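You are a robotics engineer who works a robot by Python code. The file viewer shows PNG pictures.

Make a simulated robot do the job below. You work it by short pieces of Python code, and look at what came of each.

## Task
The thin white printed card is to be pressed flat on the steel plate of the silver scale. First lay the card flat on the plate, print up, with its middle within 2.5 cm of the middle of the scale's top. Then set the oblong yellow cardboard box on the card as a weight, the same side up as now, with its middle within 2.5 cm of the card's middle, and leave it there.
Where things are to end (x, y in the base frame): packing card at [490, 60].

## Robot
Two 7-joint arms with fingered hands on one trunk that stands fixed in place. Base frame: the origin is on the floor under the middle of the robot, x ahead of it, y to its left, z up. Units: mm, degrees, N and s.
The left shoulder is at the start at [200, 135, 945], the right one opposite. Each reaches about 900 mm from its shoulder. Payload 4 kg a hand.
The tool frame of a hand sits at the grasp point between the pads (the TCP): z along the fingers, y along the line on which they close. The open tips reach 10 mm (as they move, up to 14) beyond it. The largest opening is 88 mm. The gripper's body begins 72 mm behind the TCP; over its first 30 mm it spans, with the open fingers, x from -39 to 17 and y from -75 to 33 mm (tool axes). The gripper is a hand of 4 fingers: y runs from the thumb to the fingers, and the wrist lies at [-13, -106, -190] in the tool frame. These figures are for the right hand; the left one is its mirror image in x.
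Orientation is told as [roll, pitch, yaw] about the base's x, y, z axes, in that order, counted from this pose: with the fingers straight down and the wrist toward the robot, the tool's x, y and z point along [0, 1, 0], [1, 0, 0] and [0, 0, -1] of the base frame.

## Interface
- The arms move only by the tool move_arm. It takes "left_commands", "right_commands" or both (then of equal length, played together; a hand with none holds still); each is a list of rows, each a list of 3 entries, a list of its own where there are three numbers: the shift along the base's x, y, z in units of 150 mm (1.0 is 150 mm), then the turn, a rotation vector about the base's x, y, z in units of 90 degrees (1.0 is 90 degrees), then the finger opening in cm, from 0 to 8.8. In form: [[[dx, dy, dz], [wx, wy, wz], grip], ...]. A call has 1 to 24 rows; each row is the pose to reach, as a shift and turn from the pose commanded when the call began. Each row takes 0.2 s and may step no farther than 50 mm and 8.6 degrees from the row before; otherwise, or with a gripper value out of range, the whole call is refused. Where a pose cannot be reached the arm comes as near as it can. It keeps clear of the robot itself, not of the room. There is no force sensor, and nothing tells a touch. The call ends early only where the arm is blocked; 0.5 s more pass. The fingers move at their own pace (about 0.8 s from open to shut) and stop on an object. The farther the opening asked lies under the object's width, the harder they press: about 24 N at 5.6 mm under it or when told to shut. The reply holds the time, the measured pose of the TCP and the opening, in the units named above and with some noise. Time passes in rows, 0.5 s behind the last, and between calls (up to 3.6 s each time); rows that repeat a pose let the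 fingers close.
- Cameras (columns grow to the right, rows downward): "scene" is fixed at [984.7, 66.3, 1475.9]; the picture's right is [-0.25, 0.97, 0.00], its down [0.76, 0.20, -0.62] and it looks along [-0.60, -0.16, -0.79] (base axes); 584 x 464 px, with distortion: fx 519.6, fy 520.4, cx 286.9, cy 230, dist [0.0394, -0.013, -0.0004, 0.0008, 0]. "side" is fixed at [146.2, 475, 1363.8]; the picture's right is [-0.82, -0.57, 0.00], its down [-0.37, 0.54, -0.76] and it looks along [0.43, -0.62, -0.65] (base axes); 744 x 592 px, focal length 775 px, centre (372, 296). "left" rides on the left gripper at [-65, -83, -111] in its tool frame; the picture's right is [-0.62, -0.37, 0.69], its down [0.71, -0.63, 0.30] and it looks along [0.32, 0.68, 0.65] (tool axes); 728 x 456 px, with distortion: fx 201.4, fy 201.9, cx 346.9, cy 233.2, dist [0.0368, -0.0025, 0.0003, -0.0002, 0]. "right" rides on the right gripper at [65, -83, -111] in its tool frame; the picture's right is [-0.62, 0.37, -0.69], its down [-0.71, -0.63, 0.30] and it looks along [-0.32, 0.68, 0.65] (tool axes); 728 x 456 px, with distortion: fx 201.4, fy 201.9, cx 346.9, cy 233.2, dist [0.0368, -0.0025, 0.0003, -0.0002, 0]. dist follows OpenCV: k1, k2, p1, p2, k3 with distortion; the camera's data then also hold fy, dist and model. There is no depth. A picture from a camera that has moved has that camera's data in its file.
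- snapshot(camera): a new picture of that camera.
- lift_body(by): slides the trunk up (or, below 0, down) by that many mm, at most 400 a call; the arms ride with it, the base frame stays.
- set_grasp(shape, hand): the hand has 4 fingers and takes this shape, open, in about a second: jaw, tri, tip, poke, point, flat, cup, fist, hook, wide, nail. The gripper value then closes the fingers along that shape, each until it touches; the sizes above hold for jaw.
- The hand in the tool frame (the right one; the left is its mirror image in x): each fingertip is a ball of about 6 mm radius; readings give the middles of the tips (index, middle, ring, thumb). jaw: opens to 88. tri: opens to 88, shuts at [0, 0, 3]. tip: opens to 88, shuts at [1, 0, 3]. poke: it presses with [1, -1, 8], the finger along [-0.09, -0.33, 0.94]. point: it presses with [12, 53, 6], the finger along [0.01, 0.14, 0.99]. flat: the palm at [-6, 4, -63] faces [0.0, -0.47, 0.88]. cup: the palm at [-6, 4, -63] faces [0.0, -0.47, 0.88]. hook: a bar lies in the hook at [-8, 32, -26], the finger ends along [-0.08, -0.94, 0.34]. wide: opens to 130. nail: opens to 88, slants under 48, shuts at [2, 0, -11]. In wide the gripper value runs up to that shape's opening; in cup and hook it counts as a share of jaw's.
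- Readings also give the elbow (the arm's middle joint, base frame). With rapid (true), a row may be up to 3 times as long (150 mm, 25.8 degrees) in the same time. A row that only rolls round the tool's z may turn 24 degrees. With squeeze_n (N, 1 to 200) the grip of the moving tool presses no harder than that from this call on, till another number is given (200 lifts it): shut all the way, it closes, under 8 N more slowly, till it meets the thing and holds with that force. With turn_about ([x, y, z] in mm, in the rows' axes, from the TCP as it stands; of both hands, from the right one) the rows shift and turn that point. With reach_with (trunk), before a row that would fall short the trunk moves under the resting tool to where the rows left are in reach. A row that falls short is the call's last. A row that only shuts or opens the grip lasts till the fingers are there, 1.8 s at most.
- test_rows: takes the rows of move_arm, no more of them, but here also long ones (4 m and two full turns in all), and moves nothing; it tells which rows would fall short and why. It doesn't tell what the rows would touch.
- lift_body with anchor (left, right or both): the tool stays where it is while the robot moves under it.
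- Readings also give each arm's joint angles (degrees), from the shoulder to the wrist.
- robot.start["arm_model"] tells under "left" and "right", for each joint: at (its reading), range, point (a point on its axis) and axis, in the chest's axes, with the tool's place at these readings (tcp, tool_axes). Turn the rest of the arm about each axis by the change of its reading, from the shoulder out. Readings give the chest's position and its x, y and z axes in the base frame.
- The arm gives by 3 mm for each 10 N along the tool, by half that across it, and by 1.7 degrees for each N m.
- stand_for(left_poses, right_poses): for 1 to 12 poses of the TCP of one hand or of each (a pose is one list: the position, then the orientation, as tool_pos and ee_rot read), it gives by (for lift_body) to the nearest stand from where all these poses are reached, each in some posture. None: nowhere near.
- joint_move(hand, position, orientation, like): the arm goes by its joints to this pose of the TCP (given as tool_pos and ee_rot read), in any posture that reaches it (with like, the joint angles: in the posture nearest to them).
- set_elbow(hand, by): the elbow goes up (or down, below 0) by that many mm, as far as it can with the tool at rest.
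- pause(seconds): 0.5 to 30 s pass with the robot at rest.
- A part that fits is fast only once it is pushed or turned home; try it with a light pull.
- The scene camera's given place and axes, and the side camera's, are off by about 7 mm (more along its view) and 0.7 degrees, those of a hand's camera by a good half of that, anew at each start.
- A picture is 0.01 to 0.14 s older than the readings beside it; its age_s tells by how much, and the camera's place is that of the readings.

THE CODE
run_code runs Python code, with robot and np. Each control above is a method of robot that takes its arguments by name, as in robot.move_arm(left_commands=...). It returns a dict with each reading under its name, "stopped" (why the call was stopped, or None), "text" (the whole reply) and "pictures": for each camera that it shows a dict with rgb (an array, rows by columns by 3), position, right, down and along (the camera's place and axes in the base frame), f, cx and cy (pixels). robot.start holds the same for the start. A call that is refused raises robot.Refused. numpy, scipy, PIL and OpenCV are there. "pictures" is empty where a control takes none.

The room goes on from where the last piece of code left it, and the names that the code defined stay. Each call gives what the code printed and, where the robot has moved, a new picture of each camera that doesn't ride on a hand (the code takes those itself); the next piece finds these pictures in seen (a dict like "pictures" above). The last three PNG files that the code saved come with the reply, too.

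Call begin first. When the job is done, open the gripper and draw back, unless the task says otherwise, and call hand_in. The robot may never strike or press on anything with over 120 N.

Request:
begin()

```text
The code runs in /workdir/runs/start0.
t: 0.0
left_tool_pos: [537.5, 198.7, 1042.9]
left_ee_rot: [0.1, 0.1, 0.0]
left_finger_gap: 87.4
left_shape: jaw
left_fingertips: [[-5.0, 49.1, 2.2], [8.6, 49.8, 2.5], [23.2, 49.8, 0.3], [0.0, -50.3, 1.2]]
left_joint angles: [1.5, -17.7, -12.7, 125.8, 8.6, 35.8, -20.2]
left_elbow: [126.2, 138.5, 1299.1]
right_tool_pos: [508.8, -264.0, 991.7]
right_ee_rot: [0.0, 0.1, 0.0]
right_finger_gap: 87.6
right_shape: jaw
right_fingertips: [[4.8, 49.1, 2.0], [-9.7, 49.9, 2.8], [-23.0, 49.3, 0.1], [0.3, -49.4, 0.8]]
right_joint angles: [32.7, -14.2, -2.1, 132.8, 35.7, 35.1, -59.7]
right_elbow: [155.2, -110.1, 1301.4]
trunk travel left (down, up): [-400.0, 370.0]
chest position: [200.7, -1.0, 943.1]
chest axes: [[1.0, 0.0004, -0.0009], [-0.0004, 1.0, 0.0], [0.0009, 0.0, 1.0]]
at 0 s; pictures: scene, side
```

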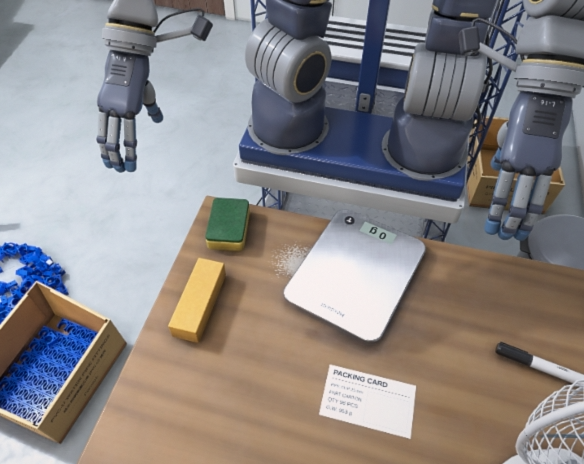

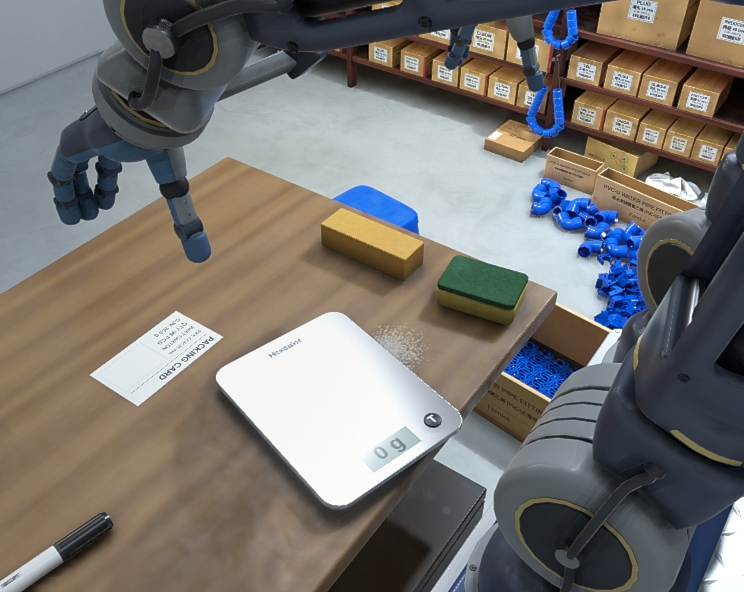

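```python
import numpy as np, cv2, pickle
from PIL import Image
st=robot.start
print(st.keys())
for k,p in st['pictures'].items():
    print(k,{a:(b if a!='rgb' else b.shape) for a,b in p.items()})
print(st['arm_model'])
def save(p,name,scale=2,crop=None):
    im=Image.fromarray(p['rgb'] if isinstance(p,dict) else p)
    if crop: im=im.crop(crop)
    im=im.resize((int(im.width*scale),int(im.height*scale)),Image.LANCZOS); im.save(name)
save(st['pictures']['scene'],'scene.png',3,(60,170,584,464))
save(st['pictures']['side'],'side.png',2.5,(0,140,600,592))
print([m for m in dir(robot) if not m.startswith('_')])
```

```text
dict_keys(['stopped', 'text', 't', 'left_tool_pos', 'left_ee_rot', 'left_finger_gap', 'left_shape', 'left_fingertips', 'left_joint angles', 'left_elbow', 'right_tool_pos', 'right_ee_rot', 'right_finger_gap', 'right_shape', 'right_fingertips', 'right_joint angles', 'right_elbow', 'trunk travel left (down, up)', 'chest position', 'chest axes', 'pictures', 'arm_model'])
scene {'position': array([ 984.7,   66.3, 1475.9]), 'right': array([-0.2536,  0.9673,  0.    ]), 'down': array([ 0.7597,  0.1991, -0.6191]), 'along': array([-0.5988, -0.157 , -0.7853]), 'f': 519.6, 'cx': 286.9, 'cy': 230.0, 'fy': 520.4, 'dist': array([ 0.0394, -0.013 , -0.0004,  0.0008,  0.    ]), 'model': 'radial', 'age_s': 0.118, 'rgb': (464, 584, 3)}
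right {'position': array([ 422.4, -199.2, 1103.3]), 'right': array([ 0.3702, -0.6196,  0.6921]), 'down': array([-0.6293, -0.7153, -0.3039]), 'along': array([ 0.6834, -0.323 , -0.6547]), 'f': 201.4, 'cx': 346.9, 'cy': 233.2, 'fy': 201.9, 'dist': array([ 0.0368, -0.0025,  0.0003, -0.0002,  0.    ]), 'model': 'radial', 'age_s': 0.106, 'rgb': (456, 728, 3)}
left {'position': array([ 455.6,  133.1, 1153.8]), 'right': array([-0.3667, -0.6205, -0.6932]), 'down': array([-0.6319,  0.7129, -0.3039]), 'along': array([ 0.6828,  0.3267, -0.6535]), 'f': 201.4, 'cx': 346.9, 'cy': 233.2, 'fy': 201.9, 'dist': array([ 0.0368, -0.0025,  0.0003, -0.0002,  0.    ]), 'model': 'radial', 'age_s': 0.118, 'rgb': (456, 728, 3)}
side {'position': array([ 146.2,  475. , 1363.8]), 'right': array([-0.8212, -0.5706,  0.    ]), 'down': array([-0.3725,  0.5361, -0.7575]), 'along': array([ 0.4323, -0.6221, -0.6528]), 'f': 775.2, 'cx': 372.0, 'cy': 296.0, 'age_s': 0.114, 'rgb': (592, 744, 3)}
{'left': {'at': [1.47, -17.7, -12.69, 125.79, 8.59, 35.85, -20.16], 'range': [[-124.0, 124.0], [-84.0, 118.0], [-147.0, 147.0], [2.0, 147.0], [-164.0, 164.0], [-115.0, 115.0], [-172.0, 172.0]], 'point': [[-0.7, 135.0, -149.5], [-0.9, 135.0, 0.5], [-33.8, 134.2, 103.4], [-76.6, 141.2, 354.7], [29.1, 166.9, 357.5], [230.5, 210.8, 288.9], [272.7, 210.8, 233.0]], 'axis': [[-0.0009, 0.0, 1.0], [-0.0257, 0.9997, 0.0], [0.3048, 0.0078, -0.9524], [-0.2343, 0.9699, -0.067], [-0.9271, -0.2021, 0.3156], [-0.2753, 0.9387, -0.2077], [-0.6026, -0.0002, 0.7981]], 'slides': [False, False, False, False, False, False, False], 'tcp': [336.6, 198.3, 99.2], 'tool_axes': [[-0.0003, 1.0, 0.0], [1.0, 0.0003, 0.0009], [0.0009, 0.0, -1.0]]}, 'right': {'at': [32.67, -14.21, -2.07, 132.8, 35.69, 35.11, -59.67], 'range': [[-124.0, 124.0], [-84.0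, 118.0], [-147.0, 147.0], [2.0, 147.0], [-164.0, 164.0], [-115.0, 115.0], [-172.0, 172.0]], 'point': [[-0.7, -135.0, -149.5], [-0.9, -135.0, 0.5], [-23.3, -120.7, 105.3], [-46.2, -107.7, 358.9], [42.3, -168.8, 342.5], [199.8, -276.6, 238.6], [242.0, -276.6, 182.7]], 'axis': [[0.0009, 0.0, -1.0], [0.5399, 0.8417, 0.0005], [-0.2075, 0.1325, 0.9692], [0.569, 0.8223, 0.0094], [0.7248, -0.4961, -0.478], [0.6887, 0.5052, 0.52], [0.6025, 0.0003, -0.7981]], 'slides': [False, False, False, False, False, False, False], 'tcp': [305.9, -263.9, 48.9], 'tool_axes': [[-0.0004, 1.0, 0.0], [1.0, 0.0004, 0.0008], [0.0008, 0.0, -1.0]]}}
['Refused', 'start']
at 0 s; pictures: scene.png, side.png
```

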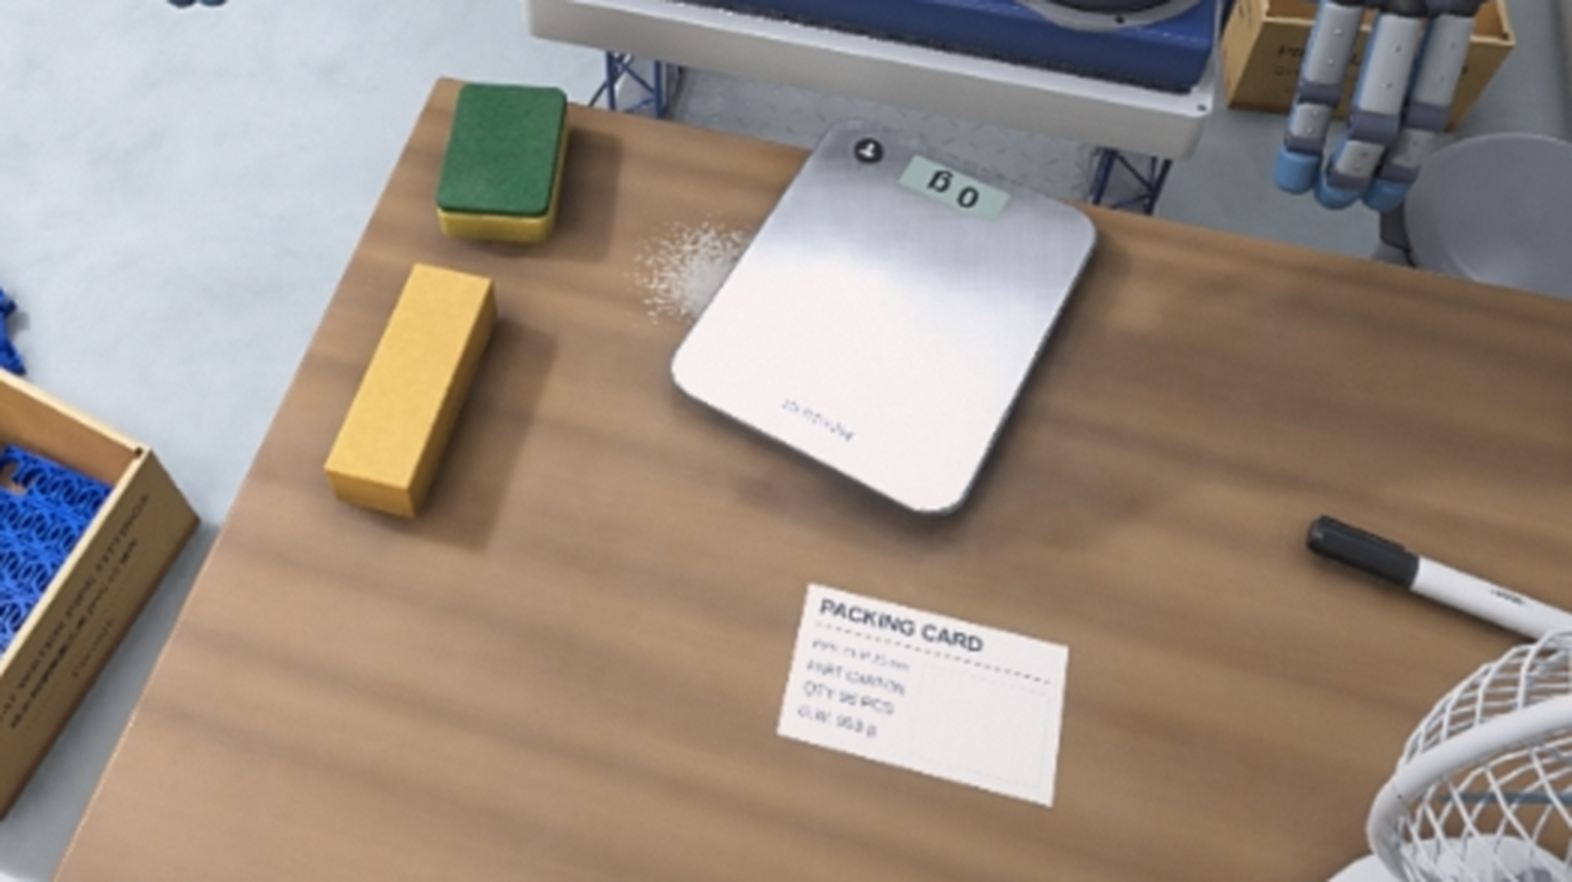

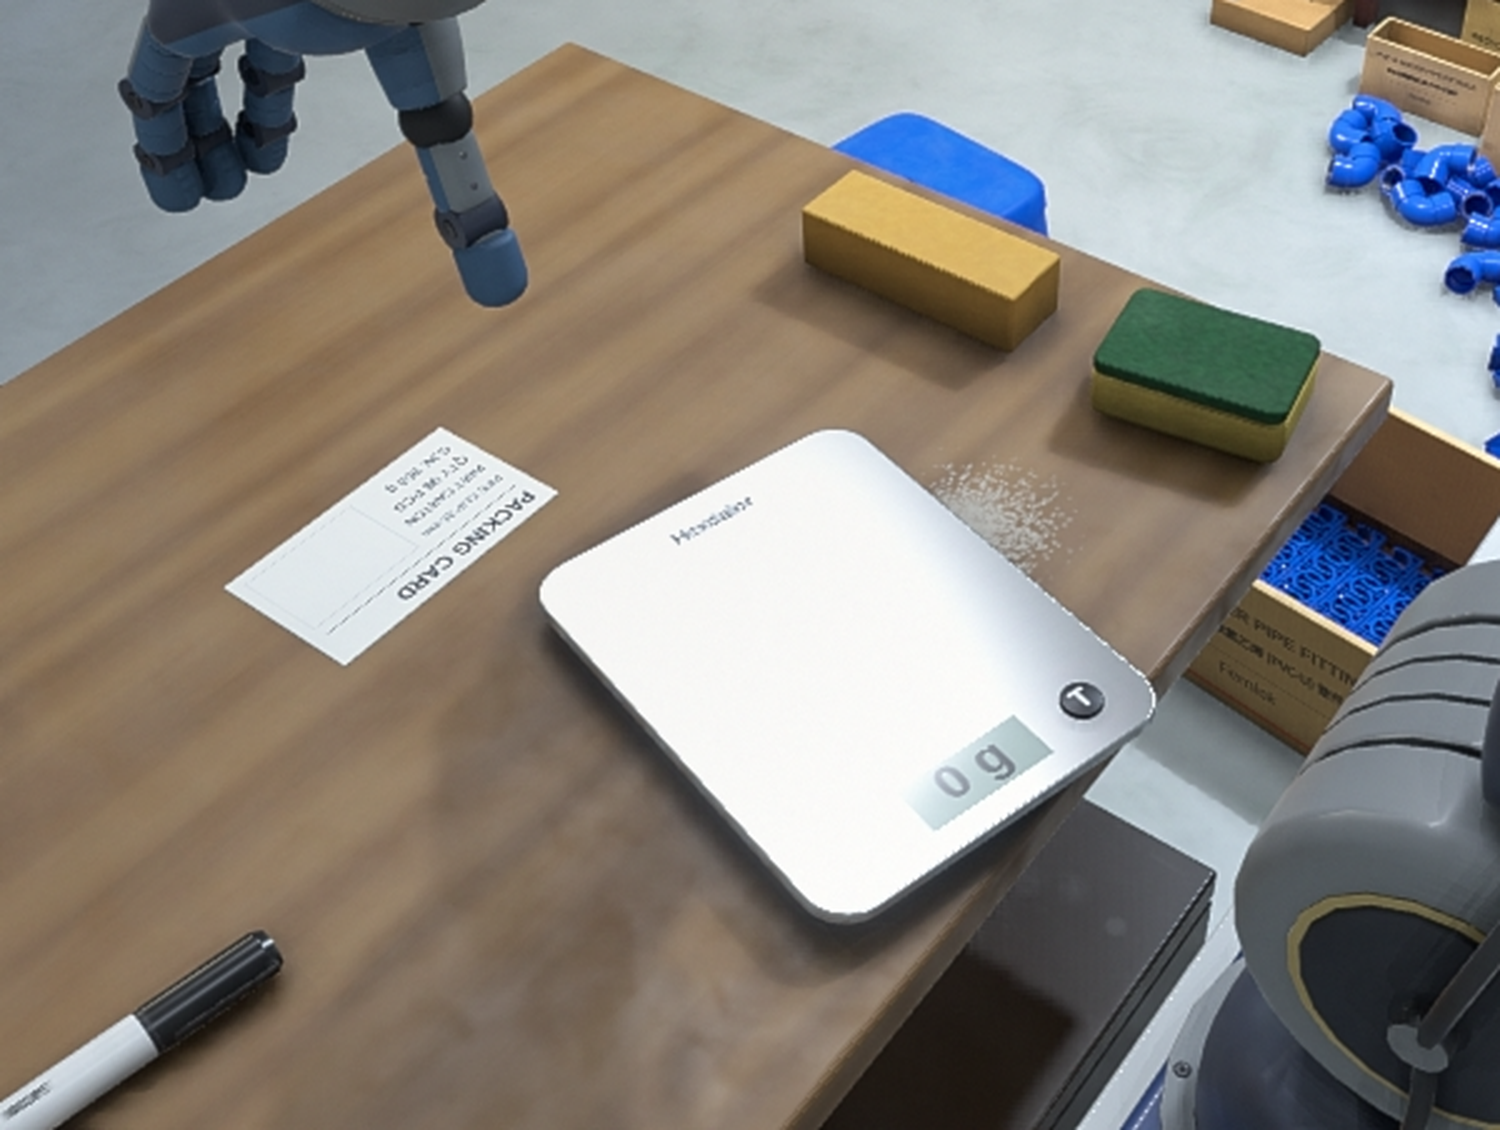

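```python
def Kd(p):
    K=np.array([[p['f'],0,p['cx']],[0,p.get('fy',p['f']),p['cy']],[0,0,1.]])
    d=np.array(p.get('dist',np.zeros(5)),float)
    return K,d
def Rc(p): return np.array([p['right'],p['down'],p['along']],float)
def ray(p,uv):
    K,d=Kd(p)
    n=cv2.undistortPointsIter(np.array([[uv]],float),K,d,None,None,(3,100,1e-9))[0,0]
    v=Rc(p).T@np.array([n[0],n[1],1.]); return np.array(p['position'],float),v/np.linalg.norm(v)
def proj(p,X):
    K,d=Kd(p); X=np.atleast_2d(np.array(X,float))
    Xc=(X-p['position'])@Rc(p).T
    return cv2.projectPoints(Xc,np.zeros(3),np.zeros(3),K,d)[0][:,0]
def tri(obs):
    A=np.zeros((3,3));b=np.zeros(3);rs=[]
    for p,uv in obs:
        o,v=ray(p,uv);M=np.eye(3)-np.outer(v,v);A+=M;b+=M@o;rs.append((o,M))
    X=np.linalg.solve(A,b)
    return X,[round(float(np.linalg.norm(M@(X-o))),1) for o,M in rs]
def onz(p,uv,z):
    o,v=ray(p,uv);return o+v*(z-o[2])/v[2]
np.set_printoptions(precision=1,suppress=True)
S0=st['pictures']['scene'];D0=st['pictures']['side']
sc=lambda x,y:(60+(x+.5)/3-.5,170+(y+.5)/3-.5)
sd=lambda x,y:((x+.5)/2.5-.5,140+(y+.5)/2.5-.5)
pts={'cardTL':(sc(809,583),sd(558,492)),'cardTR':(sc(1068,647),sd(345,665)),'cardBR':(sc(1052,806),sd(224,587)),'cardBL':(sc(777,733),sd(440,427)),
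'box1':(sc(415,264),sd(1060,256)),'box2':(sc(491,279),sd(1012,301)),'box3':(sc(410,487),sd(803,207)),'box4':(sc(325,467),sd(853,171)),
'box3b':(sc(415,517),sd(805,257)),
'T':(sc(868,150),sd(1081,699)),'tabcorner':(sc(440,77),sd(1392,381)),
'disp1':(sc(915,155),sd(1054,753)),'disp2':(sc(1011,194),sd(935,830)),'disp3':(sc(996,222),sd(902,792)),'disp4':(sc(899,181),sd(1017,715)),'logo':(sc(818,420),sd(712,520))}
for k,(a,b) in pts.items():
    print(k,*tri([(S0,a),(D0,b)]))
save(st['pictures']['left'],'l.png',2);save(st['pictures']['right'],'r.png',2)
```

```text
cardTL [655.9  44.1 745.9] [1.3, 1.3]
cardTR [656.4 171.6 746.3] [0.4, 0.4]
cardBR [732.6 171.7 747.7] [0.5, 0.5]
cardBL [732.   44.4 747.3] [1.6, 1.6]
box1 [ 541.5 -203.5  776.1] [3.4, 3.4]
box2 [ 541.2 -159.3  776.5] [2.8, 2.8]
box3 [ 670.3 -157.4  780.4] [4.4, 4.4]
box4 [ 670.3 -202.   778.4] [3.4, 3.4]
box3b [ 671.1 -158.7  747.6] [3.7, 3.7]
T [387.8  23.2 760.8] [1.2, 1.2]
tabcorner [ 376.9 -254.   738.1] [3.1, 3.1]
disp1 [383.   50.9 758.7] [1.0, 1.0]
disp2 [399.6 109.3 760.9] [1.2, 1.2]
disp3 [420.7 102.7 760.3] [2.3, 2.3]
disp4 [405.1  44.6 759.7] [1.7, 1.7]
logo [574.3  30.6 762.4] [1.8, 1.8]
at 0 s; pictures: l.png, r.png
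```

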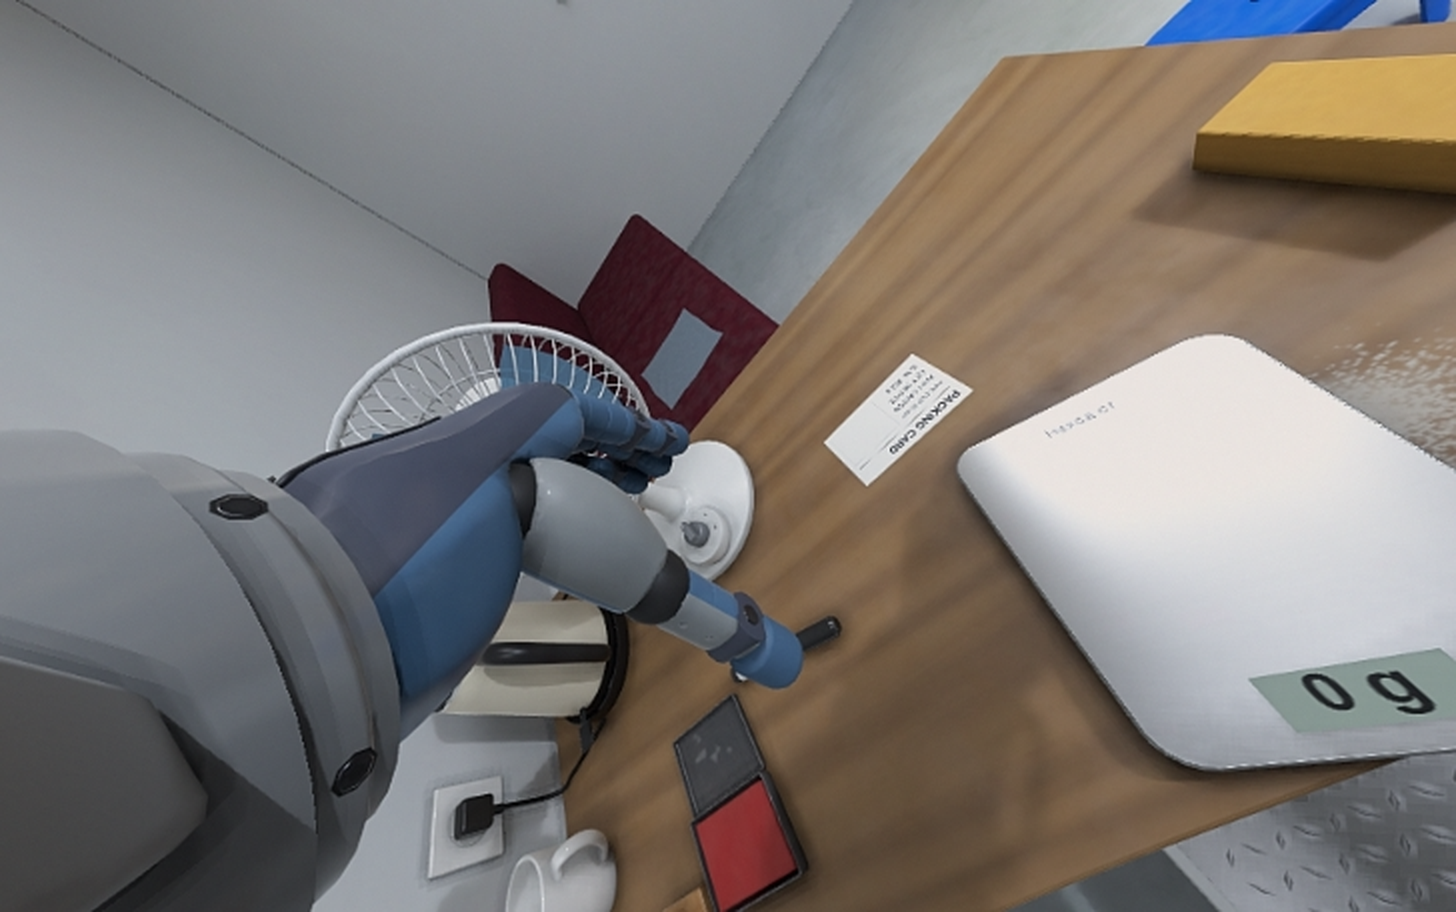

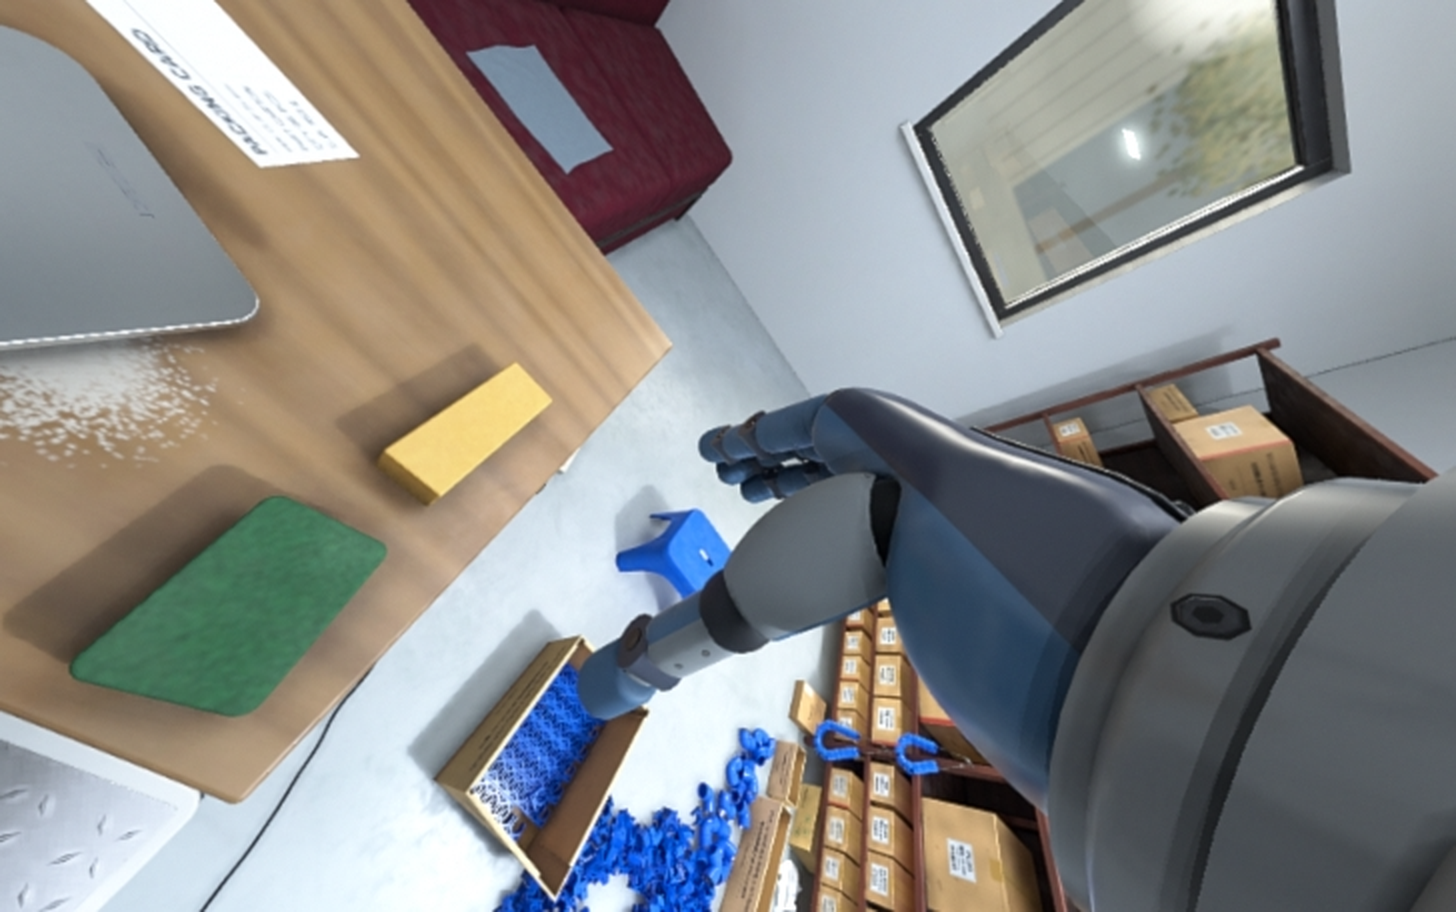

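```python
L0=st['pictures']['left'];R0=st['pictures']['right']
h=lambda x,y:((x+.5)/2-.5,(y+.5)/2-.5)
print('far right corner',tri([(D0,sd(570,42)),(L0,h(1003,58)),(R0,h(671,347))]))
print('near right corner',tri([(D0,sd(1392,381)),(S0,sc(440,77)),(R0,h(238,803))]))
print('cardTL',tri([(S0,sc(809,583)),(D0,sd(558,492)),(L0,h(972,390)),(R0,h(261,167))]))
print('cardBL',tri([(S0,sc(777,733)),(D0,sd(440,427)),(L0,h(913,353)),(R0,h(359,157))]))
for nm,p,uv in [('D',D0,sd(570,42)),('L',L0,h(1003,58)),('R',R0,h(671,347)),('S',S0,sc(55,882)),('S',S0,sc(222,520)),('R',R0,h(480,528)),('D',D0,sd(0,385))]:
    print(nm,onz(p,uv,746))
# top-down views
def topdown(p,z,x0=340,x1=1000,y0=-330,y1=420,s=1.6):
    xs=np.arange(x1,x0,-1/s);ys=np.arange(y1,y0,-1/s)
    Y,X=np.meshgrid(ys,xs);P=np.stack([X,Y,np.full_like(X,z)],-1).reshape(-1,3)
    Xc=(P-p['position'])@Rc(p).T;K,d=Kd(p)
    x=Xc[:,0]/Xc[:,2];y=Xc[:,1]/Xc[:,2];r2=x*x+y*y;f=1+d[0]*r2+d[1]*r2*r2+d[4]*r2**3
    u=K[0,0]*(x*f+2*d[2]*x*y+d[3]*(r2+2*x*x))+K[0,2];v=K[1,1]*(y*f+d[2]*(r2+2*y*y)+2*d[3]*x*y)+K[1,2]
    bad=(Xc[:,2]<=0)|(r2>7);u[bad]=-9;v[bad]=-9
    im=cv2.remap(p['rgb'],u.reshape(X.shape).astype(np.float32),v.reshape(X.shape).astype(np.float32),cv2.INTER_CUBIC)
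    im=np.ascontiguousarray(im)
    g=50 if s<3 else 20
    for gx in range(int(np.ceil(x0/g))*g,int(x1)+1,g):
        r=int(round((x1-gx)*s));cv2.putText(im,str(gx),(2,r-2),0,.45,(255,0,0),1)
        for gy in range(int(np.ceil(y0/g))*g,int(y1)+1,g):
            c=int(round((y1-gy)*s));cv2.drawMarker(im,(c,r),(255,0,0),0,5,1)
    for gy in range(int(np.ceil(y0/g))*g,int(y1)+1,g):
        cv2.putText(im,str(gy),(int((y1-gy)*s),12),0,.45,(255,0,0),1)
    return im
Image.fromarray(topdown(S0,746)).save('ts.png');Image.fromarray(topdown(D0,746)).save('td.png')
```

```text
far right corner (array([ 917.8, -243. ,  755.1]), [4.7, 7.3, 4.0])
near right corner (array([ 376.8, -251.3,  739.6]), [3.9, 3.2, 2.7])
cardTL (array([656.5,  47.5, 751.6]), [3.2, 4.9, 6.7, 5.7])
cardBL (array([731.3,  47.3, 752.3]), [3.3, 4.0, 5.7, 6.1])
D [ 926.3 -257.5  746. ]
L [ 938. -251.  746.]
R [ 923.7 -243.8  746. ]
S [ 874.2 -245.8  746. ]
S [ 698.8 -249.8  746. ]
R [ 554.8 -234.1  746. ]
D [932.3 143.  746. ]
at 0 s; pictures: ts.png, td.png
```

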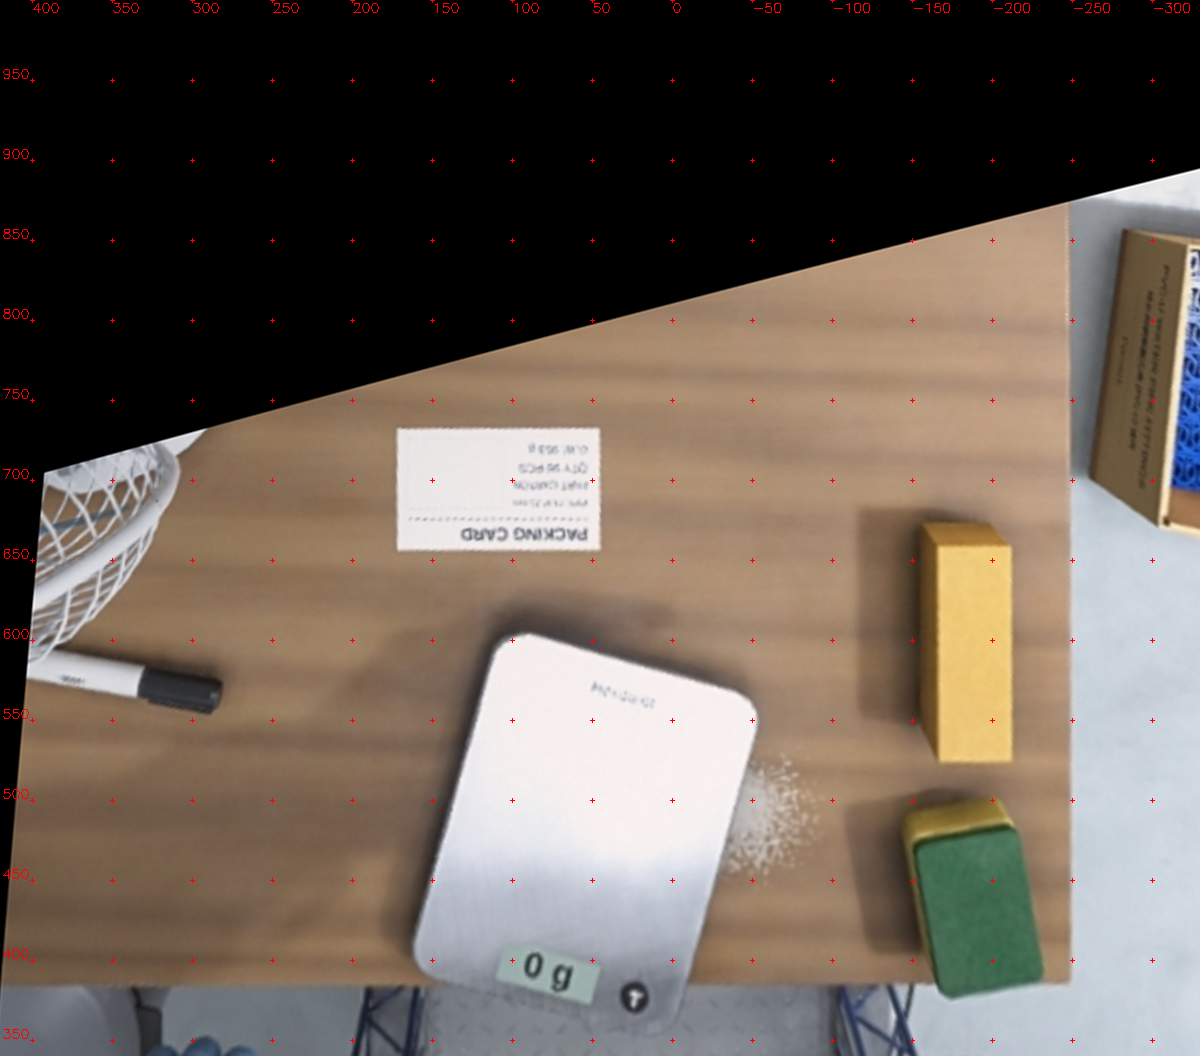

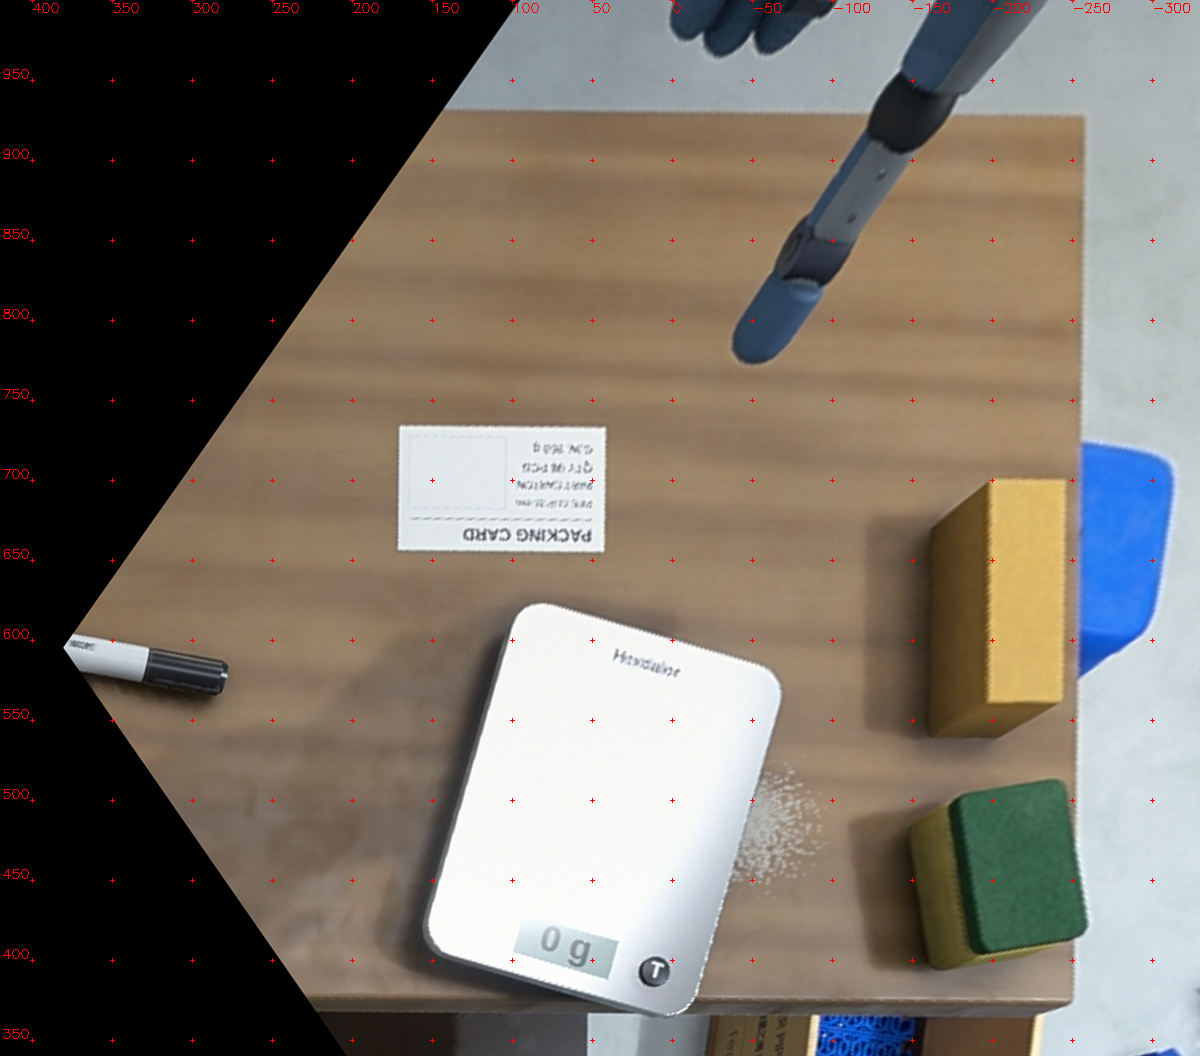

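```python
from scipy.spatial.transform import Rotation as Rot
from scipy.optimize import least_squares
RB=np.array([[0,1,0],[1,0,0],[0,0,-1.]]).T
def rpy2R(r): return Rot.from_euler('xyz',r,degrees=True).as_matrix()@RB
def R2rpy(R): return Rot.from_matrix(R@RB.T).as_euler('xyz',degrees=True)
AM=st['arm_model']
def fk(hand,q,chest=np.array([200.7,-1,943.1])):
    m=AM[hand];R=np.eye(3);t=np.zeros(3);P=[]
    for i in range(7):
        p=np.array(m['point'][i]);a=np.array(m['axis'][i]);a=a/np.linalg.norm(a)
        P.append(R@p+t+chest)
        Ri=Rot.from_rotvec(a*np.radians(q[i]-m['at'][i])).as_matrix()
        t=R@(p-Ri@p)+t;R=R@Ri
    return R@np.array(m['tcp'])+t+chest,R@np.array(m['tool_axes']).T,P
def ik(hand,pos,R,n=25,chest=np.array([200.7,-1,943.1]),seed=0):
    rg=np.array(AM[hand]['range']);rs=np.random.RandomState(seed);out=[]
    mid=rg.mean(1);hw=(rg[:,1]-rg[:,0])/2
    def f(q):
        p,Rq,_=fk(hand,q,chest)
        return np.r_[p-pos,Rot.from_matrix(Rq@R.T).as_rotvec()*200,0.5*((q-mid)/hw)**3]
    for i in range(n):
        q0=np.clip(np.array(AM[hand]['at'])+rs.randn(7)*50,rg[:,0]+1,rg[:,1]-1)
        s=least_squares(f,q0,bounds=(rg[:,0],rg[:,1]),max_nfev=60)
        if np.linalg.norm(s.fun[:6])<1 and not any(np.abs(s.x-o).max()<25 for o in out): out.append(s.x)
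    return out
def Rhand(heading,tilt,thumb_up=True):
    # tool z toward heading (deg from +x toward +y), tilted down by tilt
    hd=np.radians(heading);t=np.radians(tilt)
    z=np.array([np.cos(hd)*np.cos(t),np.sin(hd)*np.cos(t),-np.sin(t)])
    up=np.array([np.cos(hd)*np.sin(t),np.sin(hd)*np.sin(t),np.cos(t)])
    y=-up if thumb_up else up
    return np.array([np.cross(y,z),y,z]).T
import time;t0=time.time()
for nm,pos,R in [('pinch90',[740,-270,750],Rhand(90,0)),('pinch60',[740,-270,750],Rhand(60,0)),('pinch45',[740,-270,750],Rhand(45,0)),('lay75',[478,10,815],Rhand(75,35)),('lay45',[460,25,815],Rhand(45,35))]:
    print(nm,R2rpy(R),robot.stand_for(right_poses=[list(pos)+R2rpy(R).tolist()]).get('text'))
    for q in ik('right',np.array(pos,float),R,n=8): print('   ',q,fk('right',q)[2][3])
print(time.time()-t0)
```

```text
solution.py:74: UserWarning: Gimbal lock detected. Setting third angle to zero since it is not possible to uniquely determine all angles.
pinch90 [90. 90.  0.] by: -100.0
    [ 59.8  94.3  80.8  60.4 144.3 -83.3 -97.5] [ 412.  -427.8  911. ]
    [42.8 72.  24.  60.5 22.1 79.5 51.1] [ 469.1 -364.9 1022.9]
    [  28.3   69.9   -6.8   60.5 -131.4  -88.5 -141.6] [ 506.8 -306.3 1033. ]
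pinch60 [120.  90.   0.] by: 0.0
    [ 76.4  95.4  81.7  90.9 131.9 -49.7 -66. ] [ 319.7 -475.6  904.6]
    [43.7 58.3 14.4 90.9 54.1 53.1 42.6] [ 441.3 -354.3 1102.7]
    [  37.8   57.4    5.7   90.9 -118.8  -57.9 -141.1] [ 457.4 -331.5 1106.9]
pinch45 [135.  90.   0.] by: 0.0
    [ 56.4  58.3  31.6 103.   59.   31.   41.5] [ 394.8 -394.3 1106.3]
    [  54.5   57.4   29.   103.  -118.   -32.7 -140.4] [ 400.5 -387.1 1110.7]
    [  25.4   53.4  -10.2  103.   -92.   -58.8 -150. ] [ 477.5 -275.6 1129.7]
lay75 [   0.   55. -105.] by: -100.0
lay45 [   0.   55. -135.] by: -100.0
14.045592308044434
at 0 s; pictures: scene, side
```

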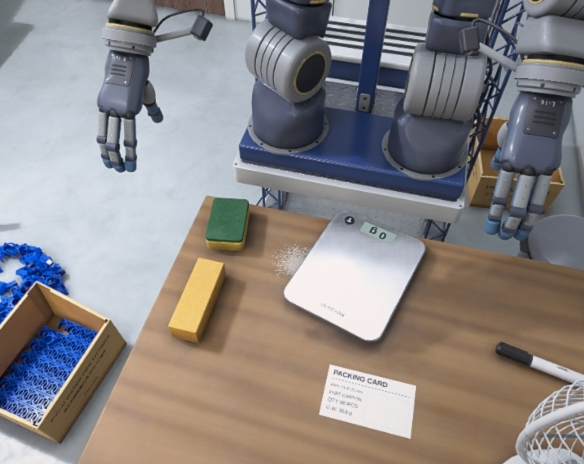

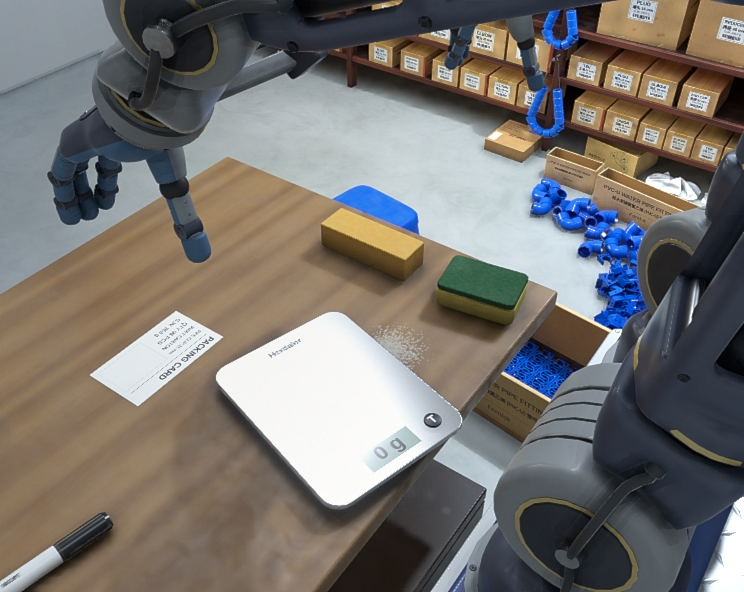

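```python
import warnings;warnings.filterwarnings('ignore')
CMD={k:{'p':np.array(st[k+'_tool_pos'],float),'R':rpy2R([0,0,0]),'g':8.8} for k in('left','right')}
last=st
def mkrows(hand,way,step=30,astep=6,hold=0):
    c=CMD[hand];p0,R0_,g0=c['p'],c['R'],c['g'];rows=[];p,R,g=p0,R0_,g0
    for (p1,R1,g1) in way:
        p1=p if p1 is None else np.array(p1,float);R1=R if R1 is None else R1;g1=g if g1 is None else g1
        rv=Rot.from_matrix(R1@R.T).as_rotvec()
        n=max(1,int(np.ceil(max(np.linalg.norm(p1-p)/step,np.degrees(np.linalg.norm(rv))/astep)-1e-9)))
        for i in range(1,n+1):
            rows.append((p+(p1-p)*i/n,Rot.from_rotvec(rv*i/n).as_matrix()@R,g1))
        p,R,g=p1,R1,g1
    return rows+[rows[-1]]*hold
def enc(hand,rows):
    c=CMD[hand]
    return [[((p-c['p'])/150).tolist(),(Rot.from_matrix(R@c['R'].T).as_rotvec()/(np.pi/2)).tolist(),float(g)] for p,R,g in rows]
def rep(hand,r=None):
    r=r or last;p=np.array(r[hand+'_tool_pos']);R=rpy2R(r[hand+'_ee_rot'])
    print(hand,'pos',p,'err',p-CMD[hand]['p'],'rot',r[hand+'_ee_rot'],'rerr',np.degrees(Rot.from_matrix(R@CMD[hand]['R'].T).as_rotvec()),'gap',r[hand+'_finger_gap'],'stop',r['stopped'])
def tips(hand,r=None):
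    r=r or last;return np.array(r[hand+'_fingertips'])@rpy2R(r[hand+'_ee_rot']).T+np.array(r[hand+'_tool_pos'])
def go(hand,way,step=30,astep=6,hold=0,quiet=False,**kw):
    global last
    rows=mkrows(hand,way,step,astep,hold)
    while rows:
        ch,rows=rows[:24],rows[24:]
        last=robot.move_arm(**{hand+'_commands':enc(hand,ch)},**kw)
        CMD[hand]={'p':ch[-1][0],'R':ch[-1][1],'g':ch[-1][2]}
        if last['stopped']:
            print(last['text']);sync(hand);raise RuntimeError('stopped')
    if not quiet: rep(hand)
    return last
def sync(hand):
    CMD[hand]['p']=np.array(last[hand+'_tool_pos'],float);CMD[hand]['R']=rpy2R(last[hand+'_ee_rot'])
def test(hand,way,step=200,astep=40):
    rows=mkrows(hand,way,step,astep)
    print(robot.test_rows(**{hand+'_commands':enc(hand,rows)})['text'])
def snap(cam):
    return robot.snapshot(camera=cam)['pictures'][cam]
Rd=rpy2R([0,0,0])
test('left',[([694,112,815],Rd,4.0),([694,112,760],None,None),([750,60,760],None,None),([750,-215,760],None,None)])
r=go('left',[([694,112,900],Rd,4.0),([694,112,815],None,None)])
print(r['text']);print(r['pictures'].keys())
L1=snap('left');save(L1,'l.png',2)
```

```text
every row is in reach
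left fingertips at the last pose, as now bent (base frame): [[799.0, -220.0, 758.0], [800.0, -206.0, 757.0], [800.0, -192.0, 760.0], [700.0, -215.0, 759.0]]
left pos [694.7 112.6 816.1] err [0.7 0.6 1.1] rot [0.1, 0.1, 0.1] rerr [0.1 0.1 0.1] gap 40.2 stop None
t: 3.5
left_tool_pos: [694.7, 112.6, 816.1]
left_ee_rot: [0.1, 0.1, 0.1]
left_finger_gap: 40.2
left_shape: jaw
left_fingertips: [[-6.1, 25.7, 3.8], [8.8, 25.9, 2.9], [23.0, 25.8, 0.1], [0.2, -25.5, 1.8]]
left_joint angles: [-2.3, 24.8, -1.0, 122.8, 6.4, -4.6, -5.0]
left_elbow: [386.3, 128.3, 1257.4]
right_tool_pos: [508.9, -264.2, 991.9]
right_ee_rot: [0.0, 0.1, 0.0]
right_finger_gap: 88.0
right_shape: jaw
right_fingertips: [[4.8, 49.1, 2.0], [-9.7, 49.9, 2.8], [-23.0, 49.3, 0.1], [0.3, -49.4, 0.8]]
right_joint angles: [32.7, -14.2, -2.1, 132.7, 35.6, 35.2, -59.6]
right_elbow: [155.2, -110.1, 1301.4]
left joints allow a turn about the tool's z of: [220.0, -200.0]
trunk travel left (down, up): [-400.0, 370.0]
chest position: [201.0, -1.1, 943.1]
chest axes: [[1.0, 0.0, -0.0012], [0.0, 1.0, 0.0001], [0.0012, -0.0001, 1.0]]
dict_keys([])
at 3 s; pictures: scene, side, l.png
```

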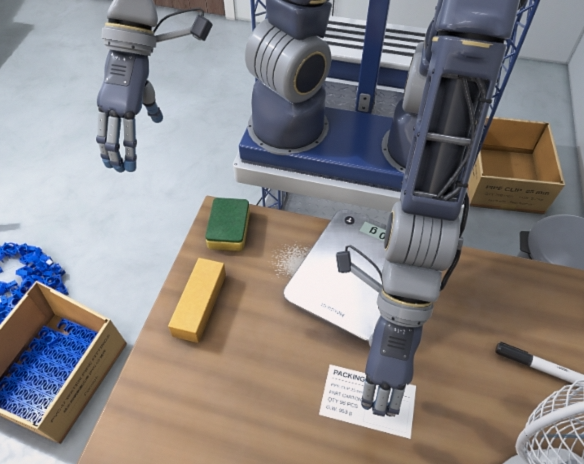

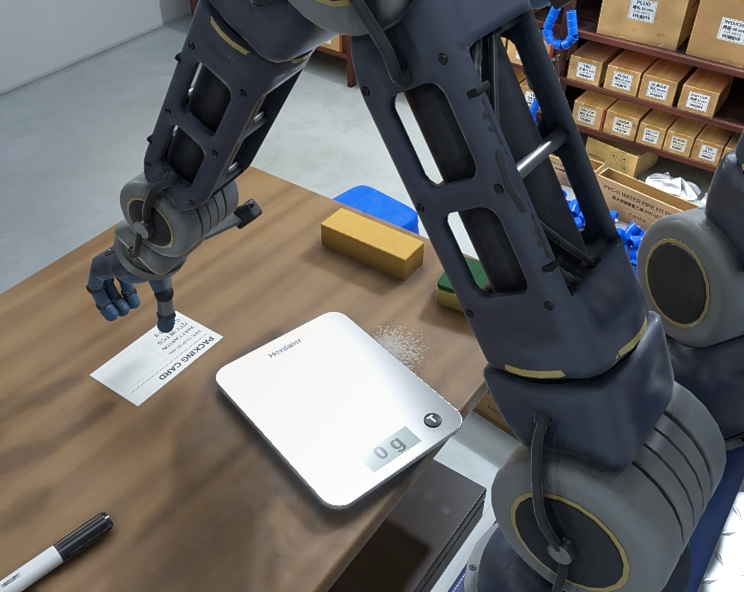

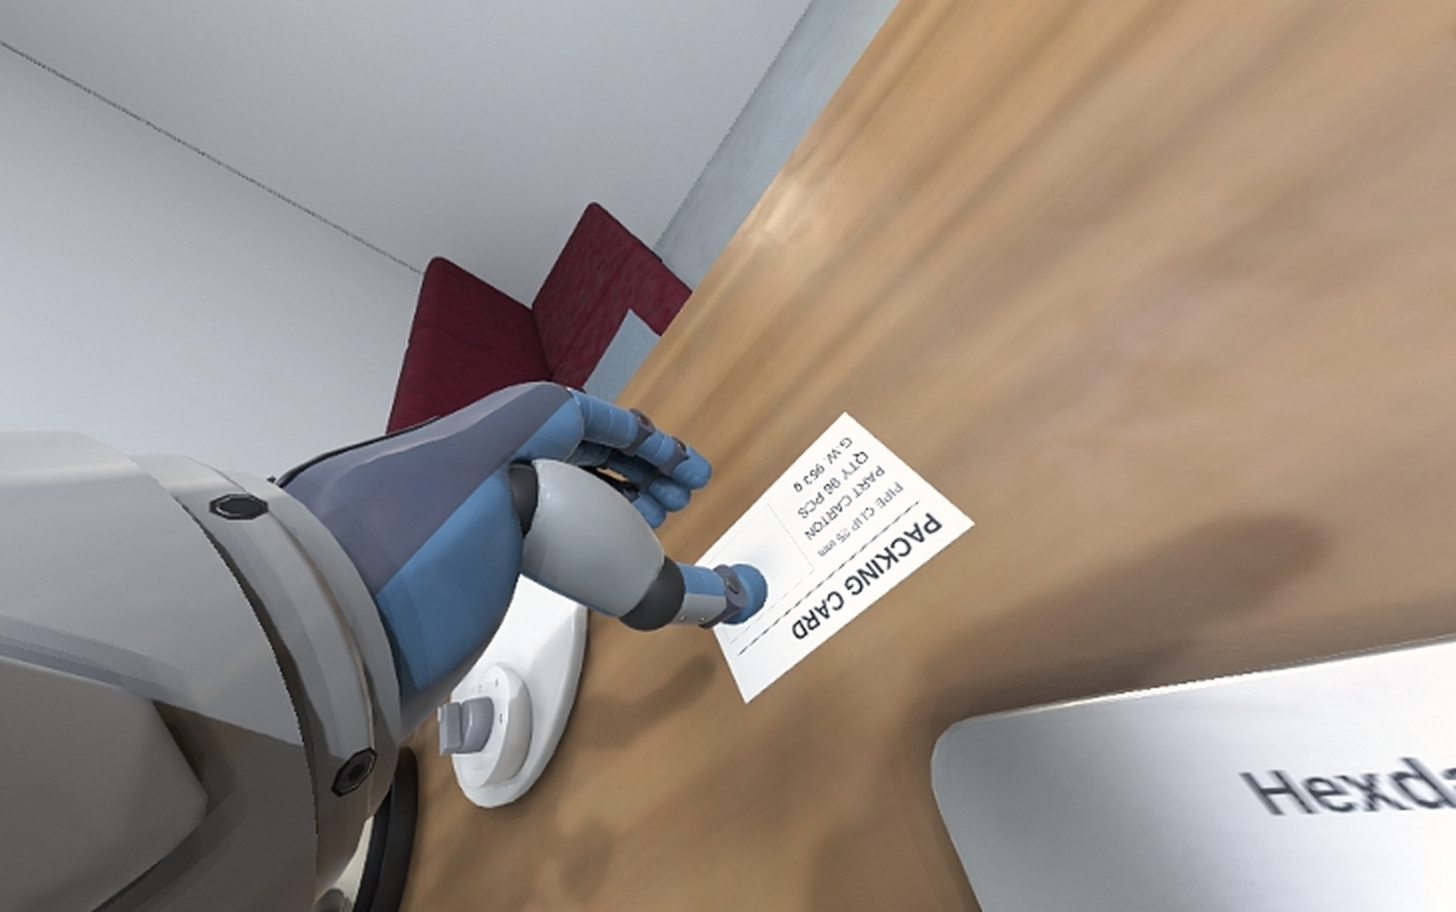

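```python
for nm,a,b in [('TL',h(972,390),h(975,523)),('BL',h(913,353),h(846,411)),('TR',h(866,487),h(747,704))]:
    print(nm,tri([(L0,a),(L1,b)]),onz(L1,b,750))
go('left',[([694,110,775],None,None)],step=15)
for z in [768,765,763,761]:
    go('left',[([694,110,z],None,None)]);print(np.array(last['left_fingertips']).ravel())
L2=snap('left');save(L2,'l.png',3,(250,130,600,400))
```

```text
TL (array([662.4,  47.2, 753.5]), [0.8, 0.8]) [662.9  46.6 750. ]
BL (array([737.8,  45.8, 752.1]), [0.5, 0.5]) [738.7  45.8 750. ]
TR (array([663.7, 174.6, 748.8]), [0.7, 0.7]) [662.7 173.3 750. ]
left pos [693.1 110.7 775.5] err [-0.9  0.7  0.5] rot [0.1, 0.1, 0.0] rerr [ 0.1  0.1 -0. ] gap 40.2 stop None
left pos [693.3 109.9 769.5] err [-0.7 -0.1  1.5] rot [0.1, 0.1, 0.0] rerr [ 0.1  0.1 -0. ] gap 40.2 stop None
[ -6.1  25.7   3.8   8.8  25.9   2.9  23.   25.8   0.1   0.2 -25.5   1.8]
left pos [694.  109.4 767.7] err [ 0.  -0.6  2.7] rot [0.1, 0.1, 0.0] rerr [ 0.1  0.1 -0. ] gap 40.2 stop None
[ -6.1  25.7   3.8   8.8  25.9   2.9  23.   25.8   0.1   0.2 -25.5   1.8]
left pos [694.2 109.4 765.4] err [ 0.2 -0.6  2.4] rot [0.1, 0.1, 0.0] rerr [ 0.1  0.1 -0. ] gap 40.2 stop None
[ -6.1  25.7   3.8   8.8  25.9   2.9  23.   25.8   0.1   0.2 -25.5   1.8]
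left pos [693.  108.9 761.5] err [-1.  -1.1  0.5] rot [0.1, 0.1, 0.0] rerr [ 0.1  0.1 -0. ] gap 40.2 stop None
[ -6.1  25.7   3.8   8.8  25.9   2.9  23.   25.8   0.1   0.2 -25.5   1.8]
at 6 s; pictures: scene, side, l.png
```

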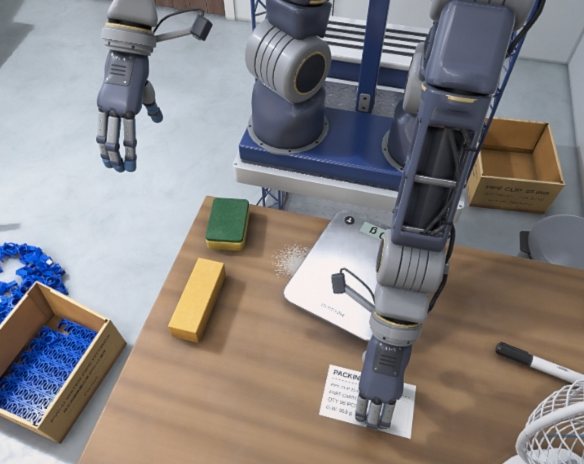

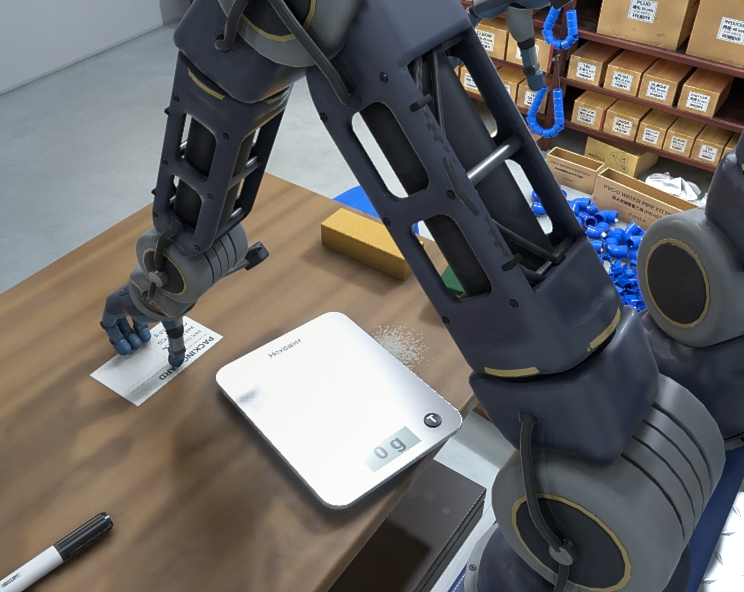

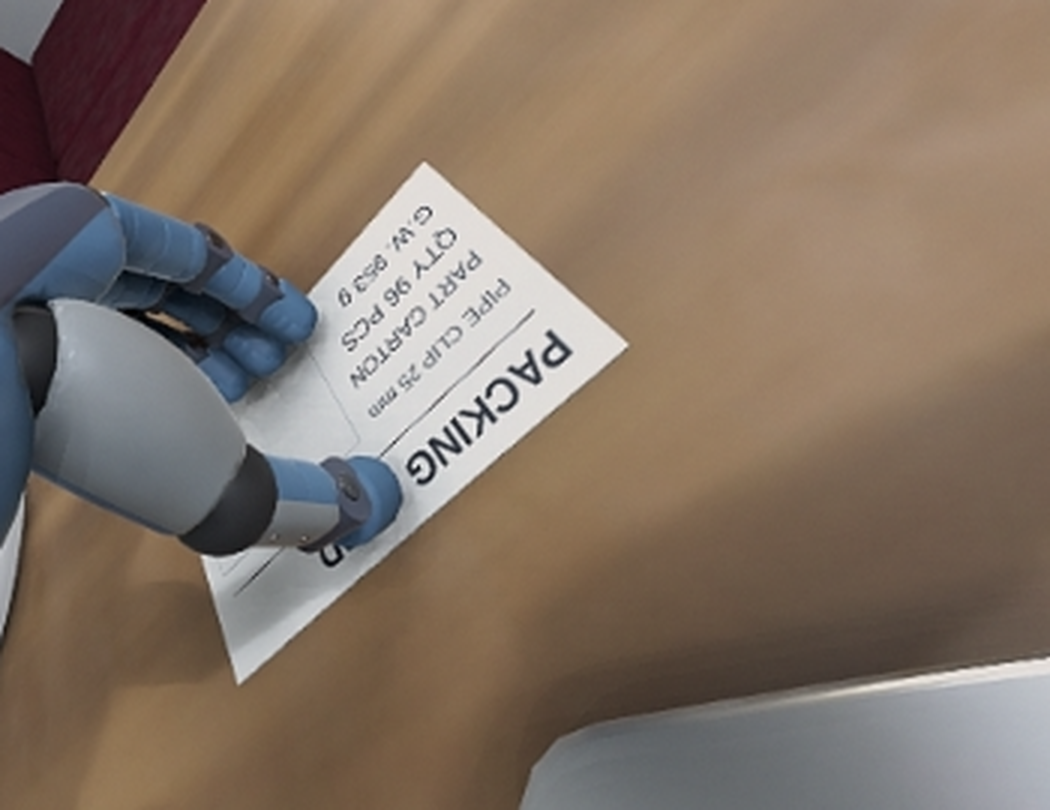

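```python
ft0=np.array(last['left_fingertips'])
for z in [759.5,758,756.5,755]:
    go('left',[([696,110,z],None,None)],hold=2);d=np.array(last['left_fingertips'])-ft0;print(z,d.ravel(),last['left_joint angles'])
    if np.abs(d).max()>0.5: break
L3=snap('left');save(L3,'l.png',3,(250,130,600,400))
```

```text
left pos [695.7 110.1 762.4] err [-0.3  0.1  2.9] rot [0.1, 0.0, 0.0] rerr [0.1 0.  0. ] gap 39.8 stop None
759.5 [ 1.5 -1.3 -0.2  0.   0.   0.   0.   0.   0.   0.   0.   0. ] [-1.3, 32.6, 0.6, 123.4, 5.8, -13.1, -4.4]
at 7 s; pictures: scene, side, l.png
```

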